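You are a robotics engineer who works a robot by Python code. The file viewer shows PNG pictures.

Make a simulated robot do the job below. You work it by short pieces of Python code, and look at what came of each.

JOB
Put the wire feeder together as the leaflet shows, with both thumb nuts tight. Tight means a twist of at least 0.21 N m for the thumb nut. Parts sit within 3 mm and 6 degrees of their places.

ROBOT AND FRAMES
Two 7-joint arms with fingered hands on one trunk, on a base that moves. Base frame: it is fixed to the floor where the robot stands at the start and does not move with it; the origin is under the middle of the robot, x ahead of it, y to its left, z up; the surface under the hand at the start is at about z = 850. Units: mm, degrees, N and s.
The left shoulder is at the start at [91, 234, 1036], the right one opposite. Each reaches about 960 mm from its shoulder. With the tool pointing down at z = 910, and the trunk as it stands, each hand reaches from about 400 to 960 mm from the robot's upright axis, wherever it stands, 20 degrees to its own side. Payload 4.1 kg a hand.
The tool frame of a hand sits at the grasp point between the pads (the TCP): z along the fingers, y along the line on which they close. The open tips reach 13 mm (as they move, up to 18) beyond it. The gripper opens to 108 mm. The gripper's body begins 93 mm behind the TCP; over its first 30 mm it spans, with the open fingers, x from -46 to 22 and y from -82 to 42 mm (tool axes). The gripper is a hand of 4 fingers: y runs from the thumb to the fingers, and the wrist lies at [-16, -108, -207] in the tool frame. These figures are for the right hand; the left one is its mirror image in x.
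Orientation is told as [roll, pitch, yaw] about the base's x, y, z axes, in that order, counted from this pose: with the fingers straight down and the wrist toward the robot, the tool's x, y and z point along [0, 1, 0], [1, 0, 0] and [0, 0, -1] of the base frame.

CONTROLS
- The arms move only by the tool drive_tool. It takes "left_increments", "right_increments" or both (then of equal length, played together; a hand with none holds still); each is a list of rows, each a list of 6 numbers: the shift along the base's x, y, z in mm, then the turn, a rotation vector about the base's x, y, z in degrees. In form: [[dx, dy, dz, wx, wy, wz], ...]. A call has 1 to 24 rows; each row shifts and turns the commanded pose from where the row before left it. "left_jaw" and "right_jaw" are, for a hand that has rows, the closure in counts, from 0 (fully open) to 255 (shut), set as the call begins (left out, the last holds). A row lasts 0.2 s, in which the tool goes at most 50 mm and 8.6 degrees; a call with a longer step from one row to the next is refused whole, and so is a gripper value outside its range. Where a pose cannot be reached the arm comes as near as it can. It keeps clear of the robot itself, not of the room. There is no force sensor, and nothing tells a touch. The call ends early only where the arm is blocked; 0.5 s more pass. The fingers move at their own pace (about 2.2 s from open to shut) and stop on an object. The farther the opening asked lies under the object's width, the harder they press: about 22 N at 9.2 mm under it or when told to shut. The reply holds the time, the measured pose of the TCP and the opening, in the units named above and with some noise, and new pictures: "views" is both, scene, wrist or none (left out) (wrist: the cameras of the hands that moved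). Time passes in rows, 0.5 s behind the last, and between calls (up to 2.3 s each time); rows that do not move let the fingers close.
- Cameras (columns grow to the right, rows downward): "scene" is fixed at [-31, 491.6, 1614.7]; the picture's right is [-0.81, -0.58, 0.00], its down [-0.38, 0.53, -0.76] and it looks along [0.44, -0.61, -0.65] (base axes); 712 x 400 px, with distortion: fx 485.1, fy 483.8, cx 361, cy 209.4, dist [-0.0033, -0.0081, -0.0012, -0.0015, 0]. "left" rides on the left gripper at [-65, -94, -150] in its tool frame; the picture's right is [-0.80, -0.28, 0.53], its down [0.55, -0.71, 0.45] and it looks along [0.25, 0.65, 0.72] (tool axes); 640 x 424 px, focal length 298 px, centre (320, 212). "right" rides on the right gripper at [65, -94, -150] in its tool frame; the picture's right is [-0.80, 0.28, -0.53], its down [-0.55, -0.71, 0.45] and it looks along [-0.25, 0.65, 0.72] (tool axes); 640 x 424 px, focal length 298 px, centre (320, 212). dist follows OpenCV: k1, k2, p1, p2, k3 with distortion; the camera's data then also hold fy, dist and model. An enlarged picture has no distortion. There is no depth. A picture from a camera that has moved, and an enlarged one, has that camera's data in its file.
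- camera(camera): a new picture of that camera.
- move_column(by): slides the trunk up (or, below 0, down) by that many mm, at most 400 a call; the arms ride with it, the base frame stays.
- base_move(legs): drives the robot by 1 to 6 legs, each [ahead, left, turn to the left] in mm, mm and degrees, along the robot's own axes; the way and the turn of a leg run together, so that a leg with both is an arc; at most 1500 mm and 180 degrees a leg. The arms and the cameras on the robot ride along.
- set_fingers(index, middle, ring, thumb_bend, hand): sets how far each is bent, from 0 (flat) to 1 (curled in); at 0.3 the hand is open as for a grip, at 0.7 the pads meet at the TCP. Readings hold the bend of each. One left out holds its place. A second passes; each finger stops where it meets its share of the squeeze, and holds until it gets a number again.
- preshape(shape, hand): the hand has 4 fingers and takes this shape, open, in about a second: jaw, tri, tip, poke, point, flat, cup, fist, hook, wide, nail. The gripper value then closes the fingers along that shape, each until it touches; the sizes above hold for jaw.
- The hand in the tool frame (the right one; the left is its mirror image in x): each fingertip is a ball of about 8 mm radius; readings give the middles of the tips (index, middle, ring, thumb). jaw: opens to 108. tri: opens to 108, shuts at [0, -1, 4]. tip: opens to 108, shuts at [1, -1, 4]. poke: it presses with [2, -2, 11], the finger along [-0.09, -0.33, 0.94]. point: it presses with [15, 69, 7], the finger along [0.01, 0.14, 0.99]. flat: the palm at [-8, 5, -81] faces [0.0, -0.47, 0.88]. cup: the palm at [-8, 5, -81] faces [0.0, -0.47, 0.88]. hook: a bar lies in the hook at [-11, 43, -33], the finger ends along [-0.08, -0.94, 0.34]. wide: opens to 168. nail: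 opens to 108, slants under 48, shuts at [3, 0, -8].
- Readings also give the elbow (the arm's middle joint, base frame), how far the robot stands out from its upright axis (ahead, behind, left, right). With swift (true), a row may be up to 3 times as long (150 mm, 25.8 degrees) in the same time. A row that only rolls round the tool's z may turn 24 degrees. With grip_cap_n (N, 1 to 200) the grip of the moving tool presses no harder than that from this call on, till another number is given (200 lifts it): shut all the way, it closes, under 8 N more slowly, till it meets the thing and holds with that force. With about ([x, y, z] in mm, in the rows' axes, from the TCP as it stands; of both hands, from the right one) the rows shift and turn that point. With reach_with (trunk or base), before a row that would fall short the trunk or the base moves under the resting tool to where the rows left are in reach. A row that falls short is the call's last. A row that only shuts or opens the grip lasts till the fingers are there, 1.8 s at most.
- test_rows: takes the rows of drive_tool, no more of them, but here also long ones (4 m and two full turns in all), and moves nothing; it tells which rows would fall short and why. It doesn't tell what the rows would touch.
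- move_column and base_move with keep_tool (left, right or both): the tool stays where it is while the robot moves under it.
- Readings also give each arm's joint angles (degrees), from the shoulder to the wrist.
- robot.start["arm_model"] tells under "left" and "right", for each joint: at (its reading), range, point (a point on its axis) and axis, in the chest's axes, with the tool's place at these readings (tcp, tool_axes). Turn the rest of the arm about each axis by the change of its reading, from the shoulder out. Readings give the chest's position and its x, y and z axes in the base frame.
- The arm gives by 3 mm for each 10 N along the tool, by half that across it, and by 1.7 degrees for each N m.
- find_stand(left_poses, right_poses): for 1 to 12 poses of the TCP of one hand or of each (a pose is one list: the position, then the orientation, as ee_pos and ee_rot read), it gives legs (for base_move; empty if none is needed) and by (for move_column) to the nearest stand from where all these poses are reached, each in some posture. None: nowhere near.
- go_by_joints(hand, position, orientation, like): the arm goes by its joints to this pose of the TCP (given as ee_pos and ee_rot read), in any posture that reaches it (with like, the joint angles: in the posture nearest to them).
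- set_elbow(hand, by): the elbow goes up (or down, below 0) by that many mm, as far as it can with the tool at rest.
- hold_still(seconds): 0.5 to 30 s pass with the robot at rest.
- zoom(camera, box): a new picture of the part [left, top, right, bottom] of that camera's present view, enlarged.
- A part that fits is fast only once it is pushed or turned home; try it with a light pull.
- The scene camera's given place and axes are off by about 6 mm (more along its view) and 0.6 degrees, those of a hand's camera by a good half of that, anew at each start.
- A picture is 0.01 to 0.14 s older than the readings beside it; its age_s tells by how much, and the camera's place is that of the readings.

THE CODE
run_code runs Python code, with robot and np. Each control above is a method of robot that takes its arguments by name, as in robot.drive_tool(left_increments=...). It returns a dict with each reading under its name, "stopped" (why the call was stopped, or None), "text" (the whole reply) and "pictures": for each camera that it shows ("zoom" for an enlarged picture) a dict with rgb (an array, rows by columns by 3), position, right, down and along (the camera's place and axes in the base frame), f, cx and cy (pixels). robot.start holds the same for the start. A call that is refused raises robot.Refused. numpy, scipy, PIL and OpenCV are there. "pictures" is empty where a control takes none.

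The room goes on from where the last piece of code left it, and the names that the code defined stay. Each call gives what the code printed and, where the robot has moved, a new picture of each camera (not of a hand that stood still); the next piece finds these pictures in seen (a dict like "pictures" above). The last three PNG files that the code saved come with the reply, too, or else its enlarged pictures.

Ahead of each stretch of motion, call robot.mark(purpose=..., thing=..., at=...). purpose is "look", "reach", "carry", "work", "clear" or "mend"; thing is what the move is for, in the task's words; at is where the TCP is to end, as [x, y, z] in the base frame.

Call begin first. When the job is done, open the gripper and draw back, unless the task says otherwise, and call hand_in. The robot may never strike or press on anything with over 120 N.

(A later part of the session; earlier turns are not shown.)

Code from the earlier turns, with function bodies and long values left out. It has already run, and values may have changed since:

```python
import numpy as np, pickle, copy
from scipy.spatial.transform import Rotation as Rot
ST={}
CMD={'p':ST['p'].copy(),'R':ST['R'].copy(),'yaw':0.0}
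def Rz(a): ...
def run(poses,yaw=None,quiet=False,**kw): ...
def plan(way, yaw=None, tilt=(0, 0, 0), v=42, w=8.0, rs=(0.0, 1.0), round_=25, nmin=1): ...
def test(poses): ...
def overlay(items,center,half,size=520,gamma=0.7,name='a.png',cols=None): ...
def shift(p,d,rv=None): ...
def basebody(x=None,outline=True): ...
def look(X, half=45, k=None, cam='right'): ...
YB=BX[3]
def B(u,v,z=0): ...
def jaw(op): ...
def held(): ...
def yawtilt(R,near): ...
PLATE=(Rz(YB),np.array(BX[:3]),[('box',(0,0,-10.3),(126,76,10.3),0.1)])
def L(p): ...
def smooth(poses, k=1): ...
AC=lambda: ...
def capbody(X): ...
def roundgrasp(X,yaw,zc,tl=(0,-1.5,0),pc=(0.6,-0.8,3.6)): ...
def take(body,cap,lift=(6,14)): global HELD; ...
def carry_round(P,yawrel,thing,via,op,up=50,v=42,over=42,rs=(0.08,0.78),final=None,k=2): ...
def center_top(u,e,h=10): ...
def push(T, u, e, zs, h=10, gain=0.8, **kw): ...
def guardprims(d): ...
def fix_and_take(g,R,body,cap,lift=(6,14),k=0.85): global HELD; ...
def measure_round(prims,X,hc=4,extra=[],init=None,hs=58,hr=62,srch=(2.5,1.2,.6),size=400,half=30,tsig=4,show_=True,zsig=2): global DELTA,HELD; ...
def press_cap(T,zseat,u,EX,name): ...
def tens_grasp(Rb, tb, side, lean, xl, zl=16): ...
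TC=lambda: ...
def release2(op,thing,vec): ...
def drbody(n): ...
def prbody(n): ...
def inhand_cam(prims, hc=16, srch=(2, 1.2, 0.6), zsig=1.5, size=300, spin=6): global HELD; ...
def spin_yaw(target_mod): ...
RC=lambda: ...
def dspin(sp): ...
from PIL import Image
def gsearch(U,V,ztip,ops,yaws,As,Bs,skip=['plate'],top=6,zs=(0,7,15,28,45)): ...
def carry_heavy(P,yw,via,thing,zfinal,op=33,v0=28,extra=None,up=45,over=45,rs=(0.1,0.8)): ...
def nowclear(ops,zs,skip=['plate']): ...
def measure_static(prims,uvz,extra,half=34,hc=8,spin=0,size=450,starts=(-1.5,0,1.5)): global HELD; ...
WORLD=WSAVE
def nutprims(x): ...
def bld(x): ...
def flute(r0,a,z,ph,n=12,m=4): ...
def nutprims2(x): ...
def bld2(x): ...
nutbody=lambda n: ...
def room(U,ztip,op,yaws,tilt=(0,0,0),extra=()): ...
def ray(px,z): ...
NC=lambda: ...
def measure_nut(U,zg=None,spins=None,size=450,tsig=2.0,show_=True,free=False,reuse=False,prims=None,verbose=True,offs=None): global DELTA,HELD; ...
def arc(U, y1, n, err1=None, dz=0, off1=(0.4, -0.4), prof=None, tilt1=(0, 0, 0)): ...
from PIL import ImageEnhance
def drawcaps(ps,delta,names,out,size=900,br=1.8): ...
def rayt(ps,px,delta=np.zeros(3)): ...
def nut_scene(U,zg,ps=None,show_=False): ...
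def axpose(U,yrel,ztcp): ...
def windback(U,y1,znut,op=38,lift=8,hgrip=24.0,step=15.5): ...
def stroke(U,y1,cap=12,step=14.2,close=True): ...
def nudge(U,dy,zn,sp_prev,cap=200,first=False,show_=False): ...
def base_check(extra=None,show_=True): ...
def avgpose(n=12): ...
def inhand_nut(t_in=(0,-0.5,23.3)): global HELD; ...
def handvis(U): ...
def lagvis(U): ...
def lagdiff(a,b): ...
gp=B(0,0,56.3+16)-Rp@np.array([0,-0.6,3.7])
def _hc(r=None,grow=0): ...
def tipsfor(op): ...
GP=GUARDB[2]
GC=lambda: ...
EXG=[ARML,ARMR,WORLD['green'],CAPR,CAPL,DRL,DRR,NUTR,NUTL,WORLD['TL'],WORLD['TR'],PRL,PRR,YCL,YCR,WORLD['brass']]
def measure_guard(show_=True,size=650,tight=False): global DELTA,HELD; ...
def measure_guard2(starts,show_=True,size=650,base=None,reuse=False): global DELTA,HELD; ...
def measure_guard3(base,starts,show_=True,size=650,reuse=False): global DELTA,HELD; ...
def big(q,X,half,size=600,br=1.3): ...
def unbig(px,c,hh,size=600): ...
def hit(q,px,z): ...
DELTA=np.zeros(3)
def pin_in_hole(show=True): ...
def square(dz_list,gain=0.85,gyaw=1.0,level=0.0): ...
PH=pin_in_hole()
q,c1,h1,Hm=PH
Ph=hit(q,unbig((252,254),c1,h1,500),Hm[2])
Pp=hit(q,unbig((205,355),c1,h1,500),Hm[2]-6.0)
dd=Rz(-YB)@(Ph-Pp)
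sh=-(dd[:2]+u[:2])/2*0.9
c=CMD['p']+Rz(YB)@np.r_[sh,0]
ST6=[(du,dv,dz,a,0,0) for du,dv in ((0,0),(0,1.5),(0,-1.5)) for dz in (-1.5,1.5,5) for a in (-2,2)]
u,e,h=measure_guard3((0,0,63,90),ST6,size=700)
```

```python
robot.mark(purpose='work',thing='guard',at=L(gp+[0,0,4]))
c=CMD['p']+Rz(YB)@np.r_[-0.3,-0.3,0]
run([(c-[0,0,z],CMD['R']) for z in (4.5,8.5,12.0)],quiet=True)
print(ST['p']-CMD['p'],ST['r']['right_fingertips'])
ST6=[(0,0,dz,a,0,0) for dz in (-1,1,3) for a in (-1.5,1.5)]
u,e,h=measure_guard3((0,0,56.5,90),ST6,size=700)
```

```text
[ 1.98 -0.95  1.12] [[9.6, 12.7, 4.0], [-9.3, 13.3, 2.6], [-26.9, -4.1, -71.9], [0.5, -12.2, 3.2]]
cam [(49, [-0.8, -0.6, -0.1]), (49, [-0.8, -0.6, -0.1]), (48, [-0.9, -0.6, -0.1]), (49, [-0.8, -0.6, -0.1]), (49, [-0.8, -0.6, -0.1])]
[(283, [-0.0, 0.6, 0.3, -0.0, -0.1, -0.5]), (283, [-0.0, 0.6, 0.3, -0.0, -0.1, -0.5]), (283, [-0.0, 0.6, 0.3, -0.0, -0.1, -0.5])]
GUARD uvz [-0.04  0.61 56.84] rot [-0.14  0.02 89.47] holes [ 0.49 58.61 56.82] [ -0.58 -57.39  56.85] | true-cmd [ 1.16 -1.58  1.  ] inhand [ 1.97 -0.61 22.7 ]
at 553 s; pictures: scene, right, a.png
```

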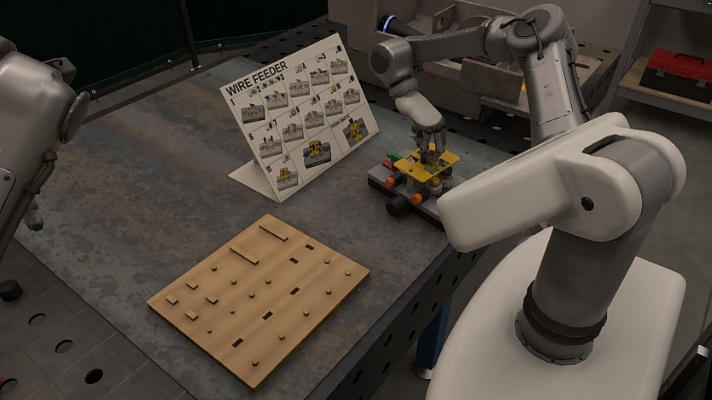

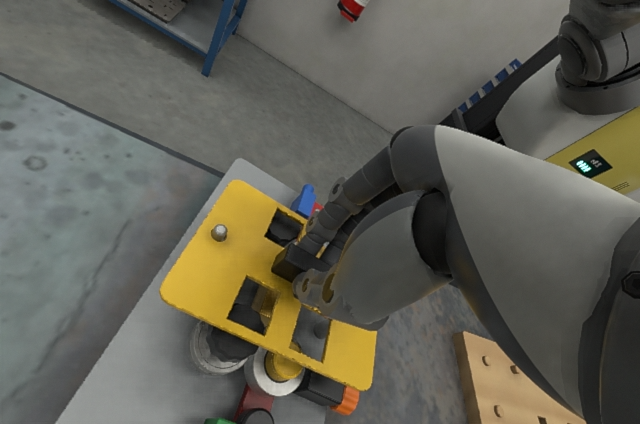

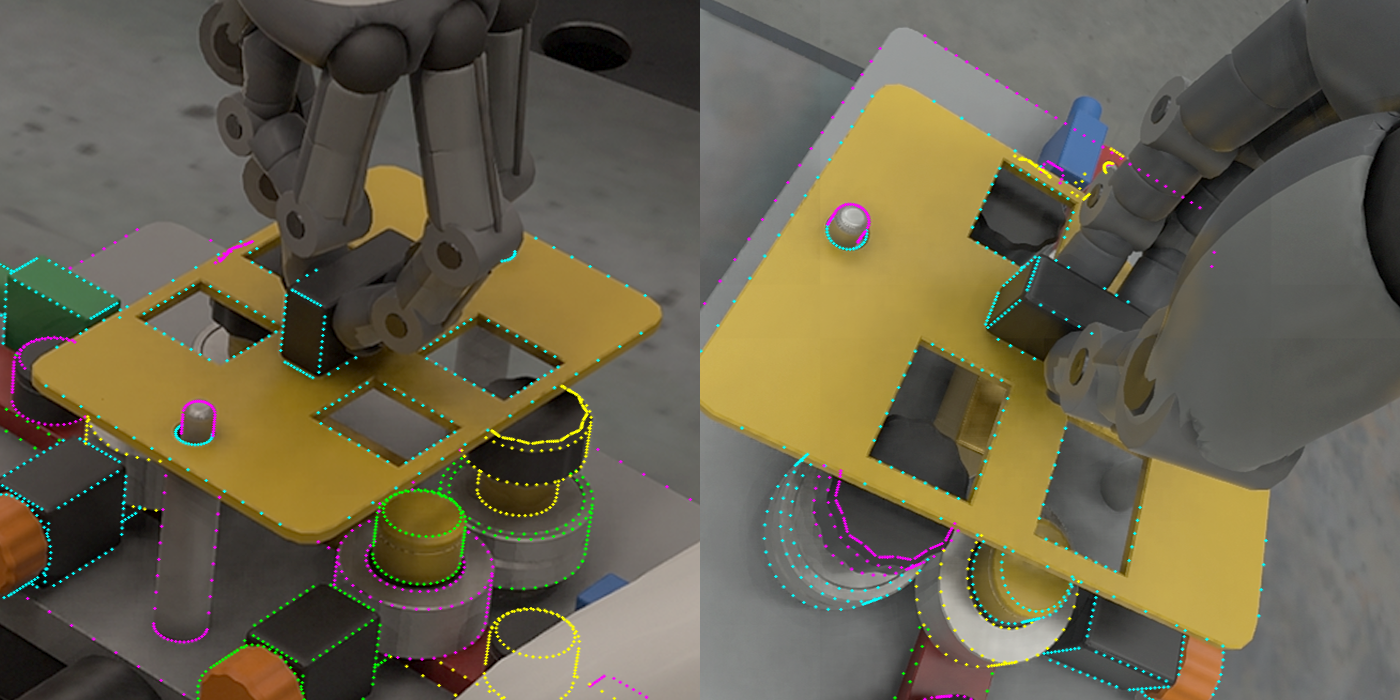

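```python
c=CMD['p'].copy()
run([(c-[0,0,3.2],CMD['R']),(c-[0,0,3.2],CMD['R'])],quiet=True)
print(ST['p']-CMD['p']); u1,e1,h1_=measure_guard3((0,0,56.5,90),[(0,0,-1,0,0,0),(0,0,0.5,0,0,0)],show_=False)
lag=(ST['p']+DELTA-CMD['p'])[2]; up=lag+3.7+2.8; print('up',up)
c=CMD['p'].copy(); run([(c+[0,0,up*0.55],CMD['R']),(c+[0,0,up],CMD['R'])],quiet=True)
print(ST['p']-CMD['p']); u2,e2,h2_=measure_guard3((0,0,57.5,90),[(0,0,dz,0,0,0) for dz in (-1,0.5,2)],size=600)
```

```text
[ 1.12 -2.01  2.42]
cam [(51, [0.0, 0.4, 0.5]), (52, [0.0, 0.4, 0.5]), (53, [0.0, 0.5, 0.5]), (49, [-0.0, 0.5, 0.5]), (52, [0.0, 0.4, 0.4])]
[(288, [-0.1, 0.6, 0.3, -0.0, -0.1, -0.5]), (287, [-0.1, 0.6, 0.3, -0.0, -0.1, -0.5])]
GUARD uvz [-0.06  0.59 56.83] rot [-0.13  0.03 89.48] holes [ 0.47 58.59 56.8 ] [ -0.59 -57.41  56.87] | true-cmd [ 1.12 -1.53  2.92] inhand [ 2.05 -0.58 21.42]
up 9.422094134567601
[ 0.57 -1.97 -3.4 ]
cam [(52, [-0.0, 0.4, -1.4]), (53, [0.0, 0.4, -1.4]), (51, [-0.0, 0.5, -1.4]), (50, [-0.0, 0.5, -1.4]), (53, [-0.0, 0.4, -1.4])]
[(300, [-0.5, 0.5, -0.2, 0.0, -0.1, -0.2]), (300, [-0.5, 0.5, -0.2, 0.0, -0.1, -0.2]), (299, [-0.5, 0.5, -0.2, 0.0, -0.1, -0.2])]
GUARD uvz [-0.45  0.52 57.31] rot [-0.11 -0.05 89.85] holes [-0.3  58.52 57.36] [ -0.61 -57.48  57.27] | true-cmd [ 0.58 -1.55 -4.81] inhand [ 2.04 -0.81 22.61]
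at 555 s; pictures: scene, a.png
```

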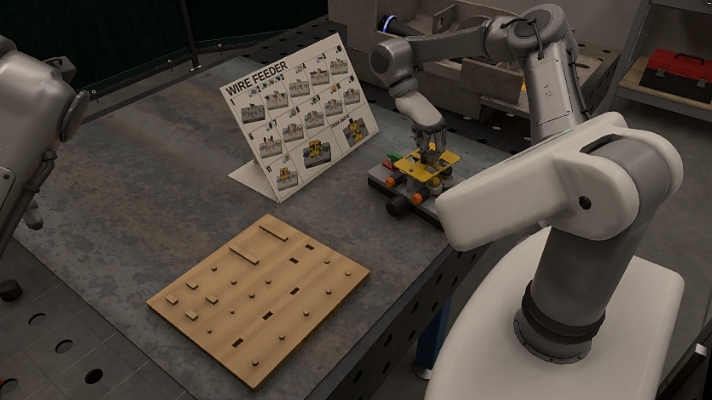

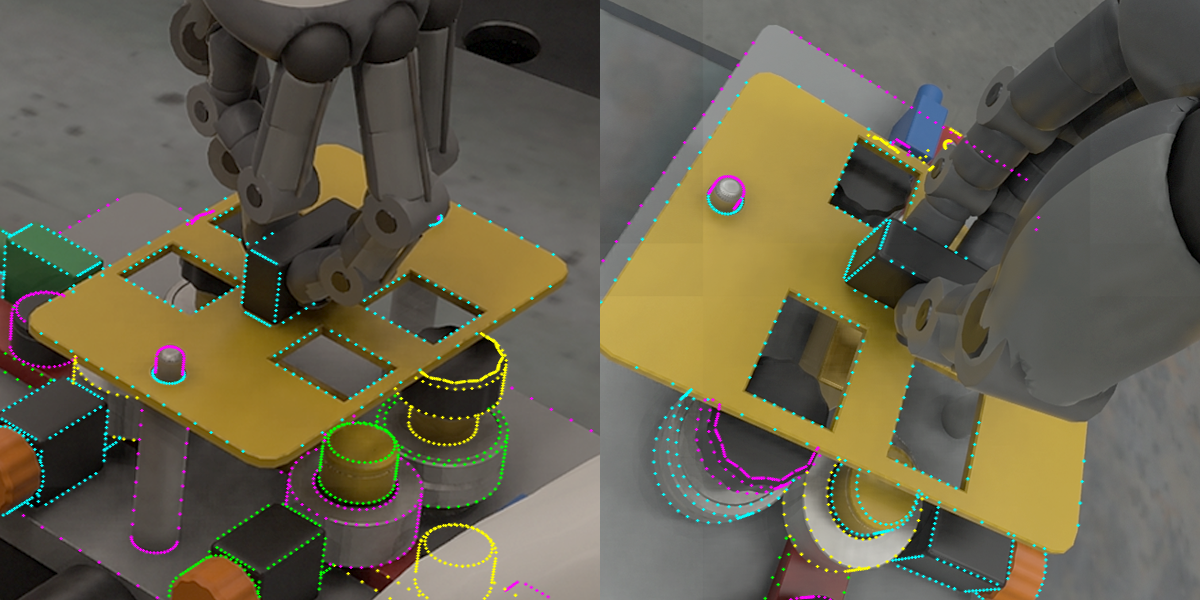

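```python
c=CMD['p'].copy(); y0=CMD['yaw']
poses,yaw=plan([c+[0,0,55],c+[30,70,105]],y0+25,(0,0,0),rs=(0.35,1.0),round_=25,v=30,w=7)
poses=[(c-[0,0,1.0],CMD['R'])]+smooth(poses,2)
t=test(poses); print(len(poses),t.split('\n')[0]); assert t.startswith('every')
robot.mark(purpose='clear',thing='guard',at=L(poses[-1][0]))
r=run([(c.copy(),CMD['R'])]+poses[1:],yaw,right_jaw=jaw(70))
```

```text
10 every row is in reach
t 559.0 stop None | tcp [ 407.94 -292.14 1086.14] rpy [  -0.12   -0.18 -168.94] | cmd-diff [ 0.88 -2.41 -3.7 ] [0.08 0.2  0.51] | open 74.6 tips [8.4, 43.8, 5.5] [-4.7, -45.1, 3.4] q [ 112.   80. -121.   78.  -62.  116.   -3.]
at 559 s; pictures: scene, right
```

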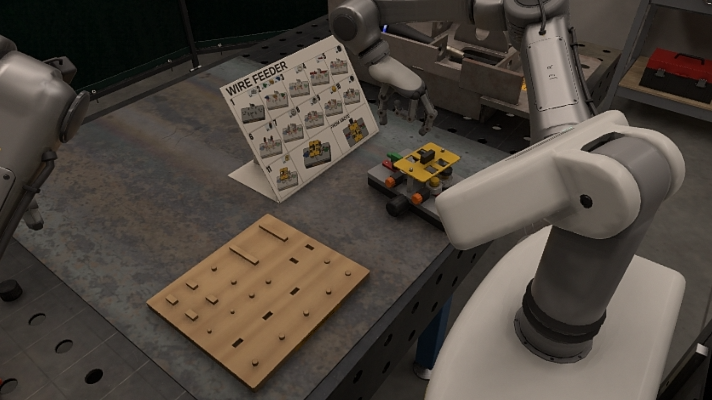

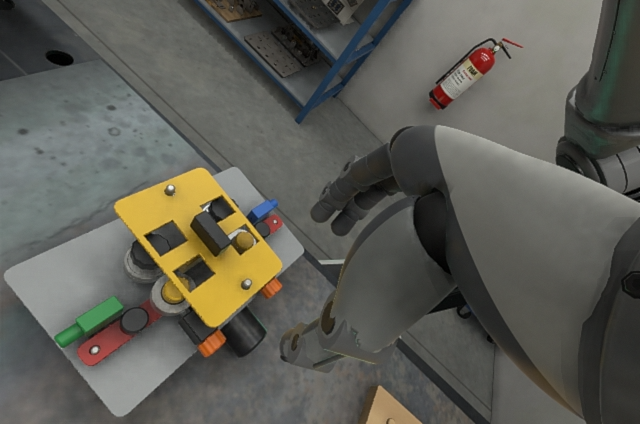

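```python
EXG=EXG+[WORLD['blue']]
u,e,h=measure_guard3((0,0,56.8,90),[(0,0,dz,0,0,0) for dz in (-1,0.5)],show_=False)
GF=(Rot.from_euler('xyz',e,degrees=True).as_matrix(),None); GF=(Rz(YB)@GF[0],B(*u),GP)
ps=look(B(0,0,25),135,cam='scene'); pr=shift(look(B(0,0,20),150,k=2),DELTA)
overlay([(ps,[basebody(),GF]+EXG,[PLATE]),(pr,[basebody(),GF]+EXG,[PLATE])],B(0,0,22),135,size=800)
z=robot.zoom(camera='right',box=[0,150,400,415])['pictures']['zoom']; Image.fromarray(z['rgb']).resize((1100,729),Image.LANCZOS).save('f1.png')
z=robot.zoom(camera='scene',box=[290,108,382,168])['pictures']['zoom']; ImageEnhance.Brightness(Image.fromarray(z['rgb'])).enhance(1.7).resize((1100,int(1100*z['rgb'].shape[0]/z['rgb'].shape[1])),Image.LANCZOS).save('f2.png')
```

```text
cam [(74, [-0.3, -0.6, -0.8]), (73, [-0.3, -0.5, -0.8]), (76, [-0.2, -0.6, -1.1]), (74, [-0.2, -0.5, -0.9]), (75, [-0.2, -0.6, -0.9])]
[(430, [0.3, 0.5, 0.1, -0.1, -0.0, -0.2]), (429, [0.3, 0.5, 0.1, -0.1, -0.0, -0.2])]
GUARD uvz [ 0.33  0.47 56.88] rot [-0.02  0.06 89.82] holes [ 0.51 58.47 56.83] [  0.14 -57.53  56.94] | true-cmd [ 0.72 -3.03 -4.77] inhand [ 63.93  42.89 128.09]
at 559 s; pictures: a.png, f1.png, f2.png
```

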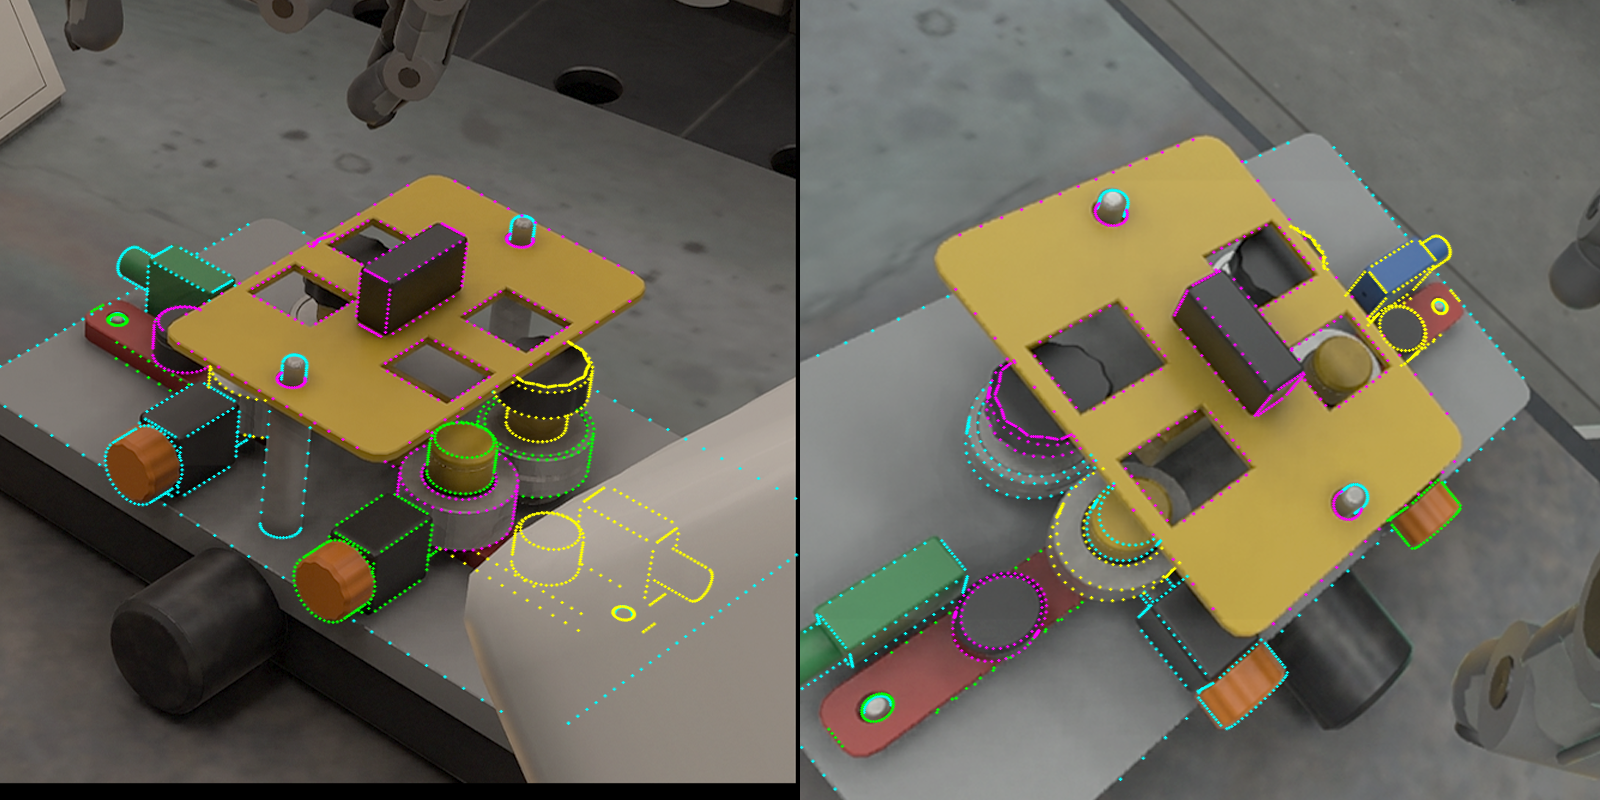

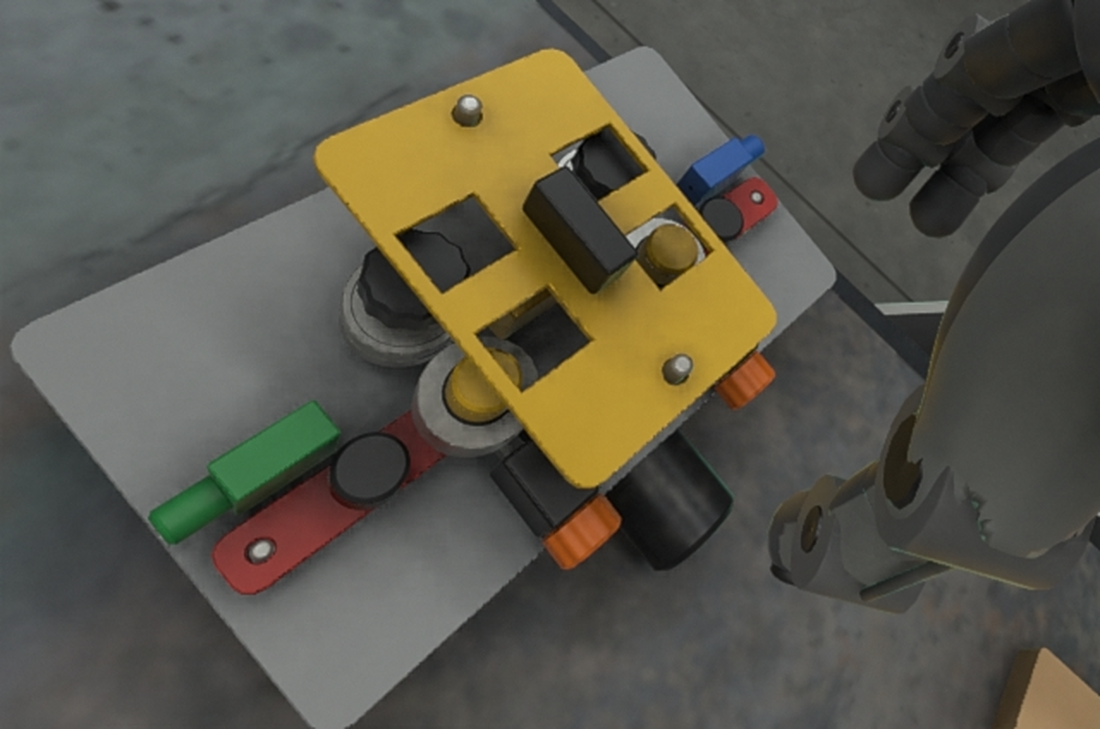

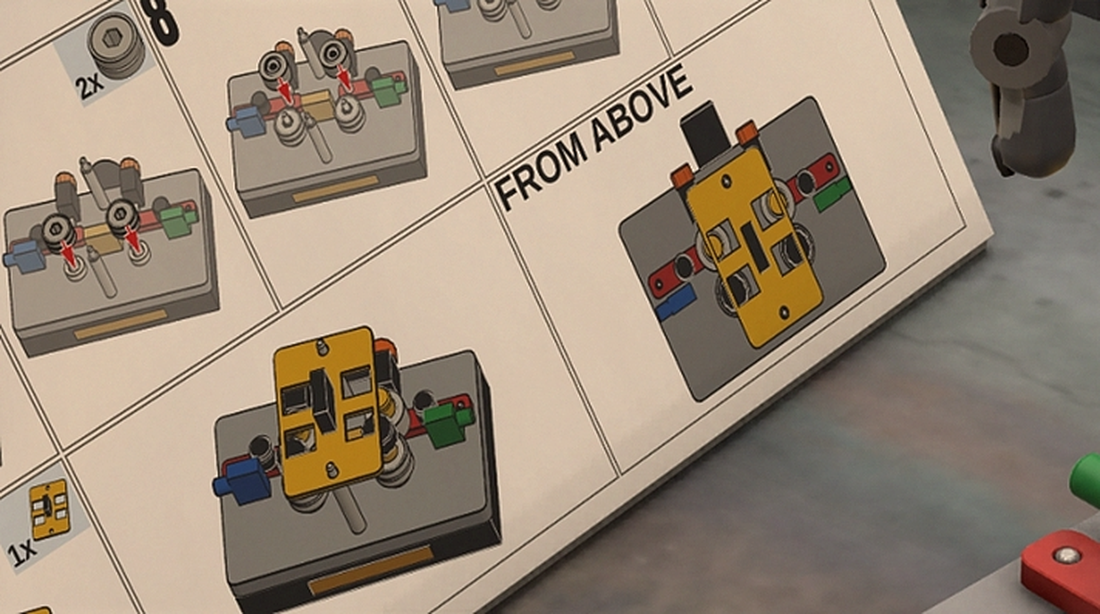

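Request:
hand_in()

```text
Handed in.
```

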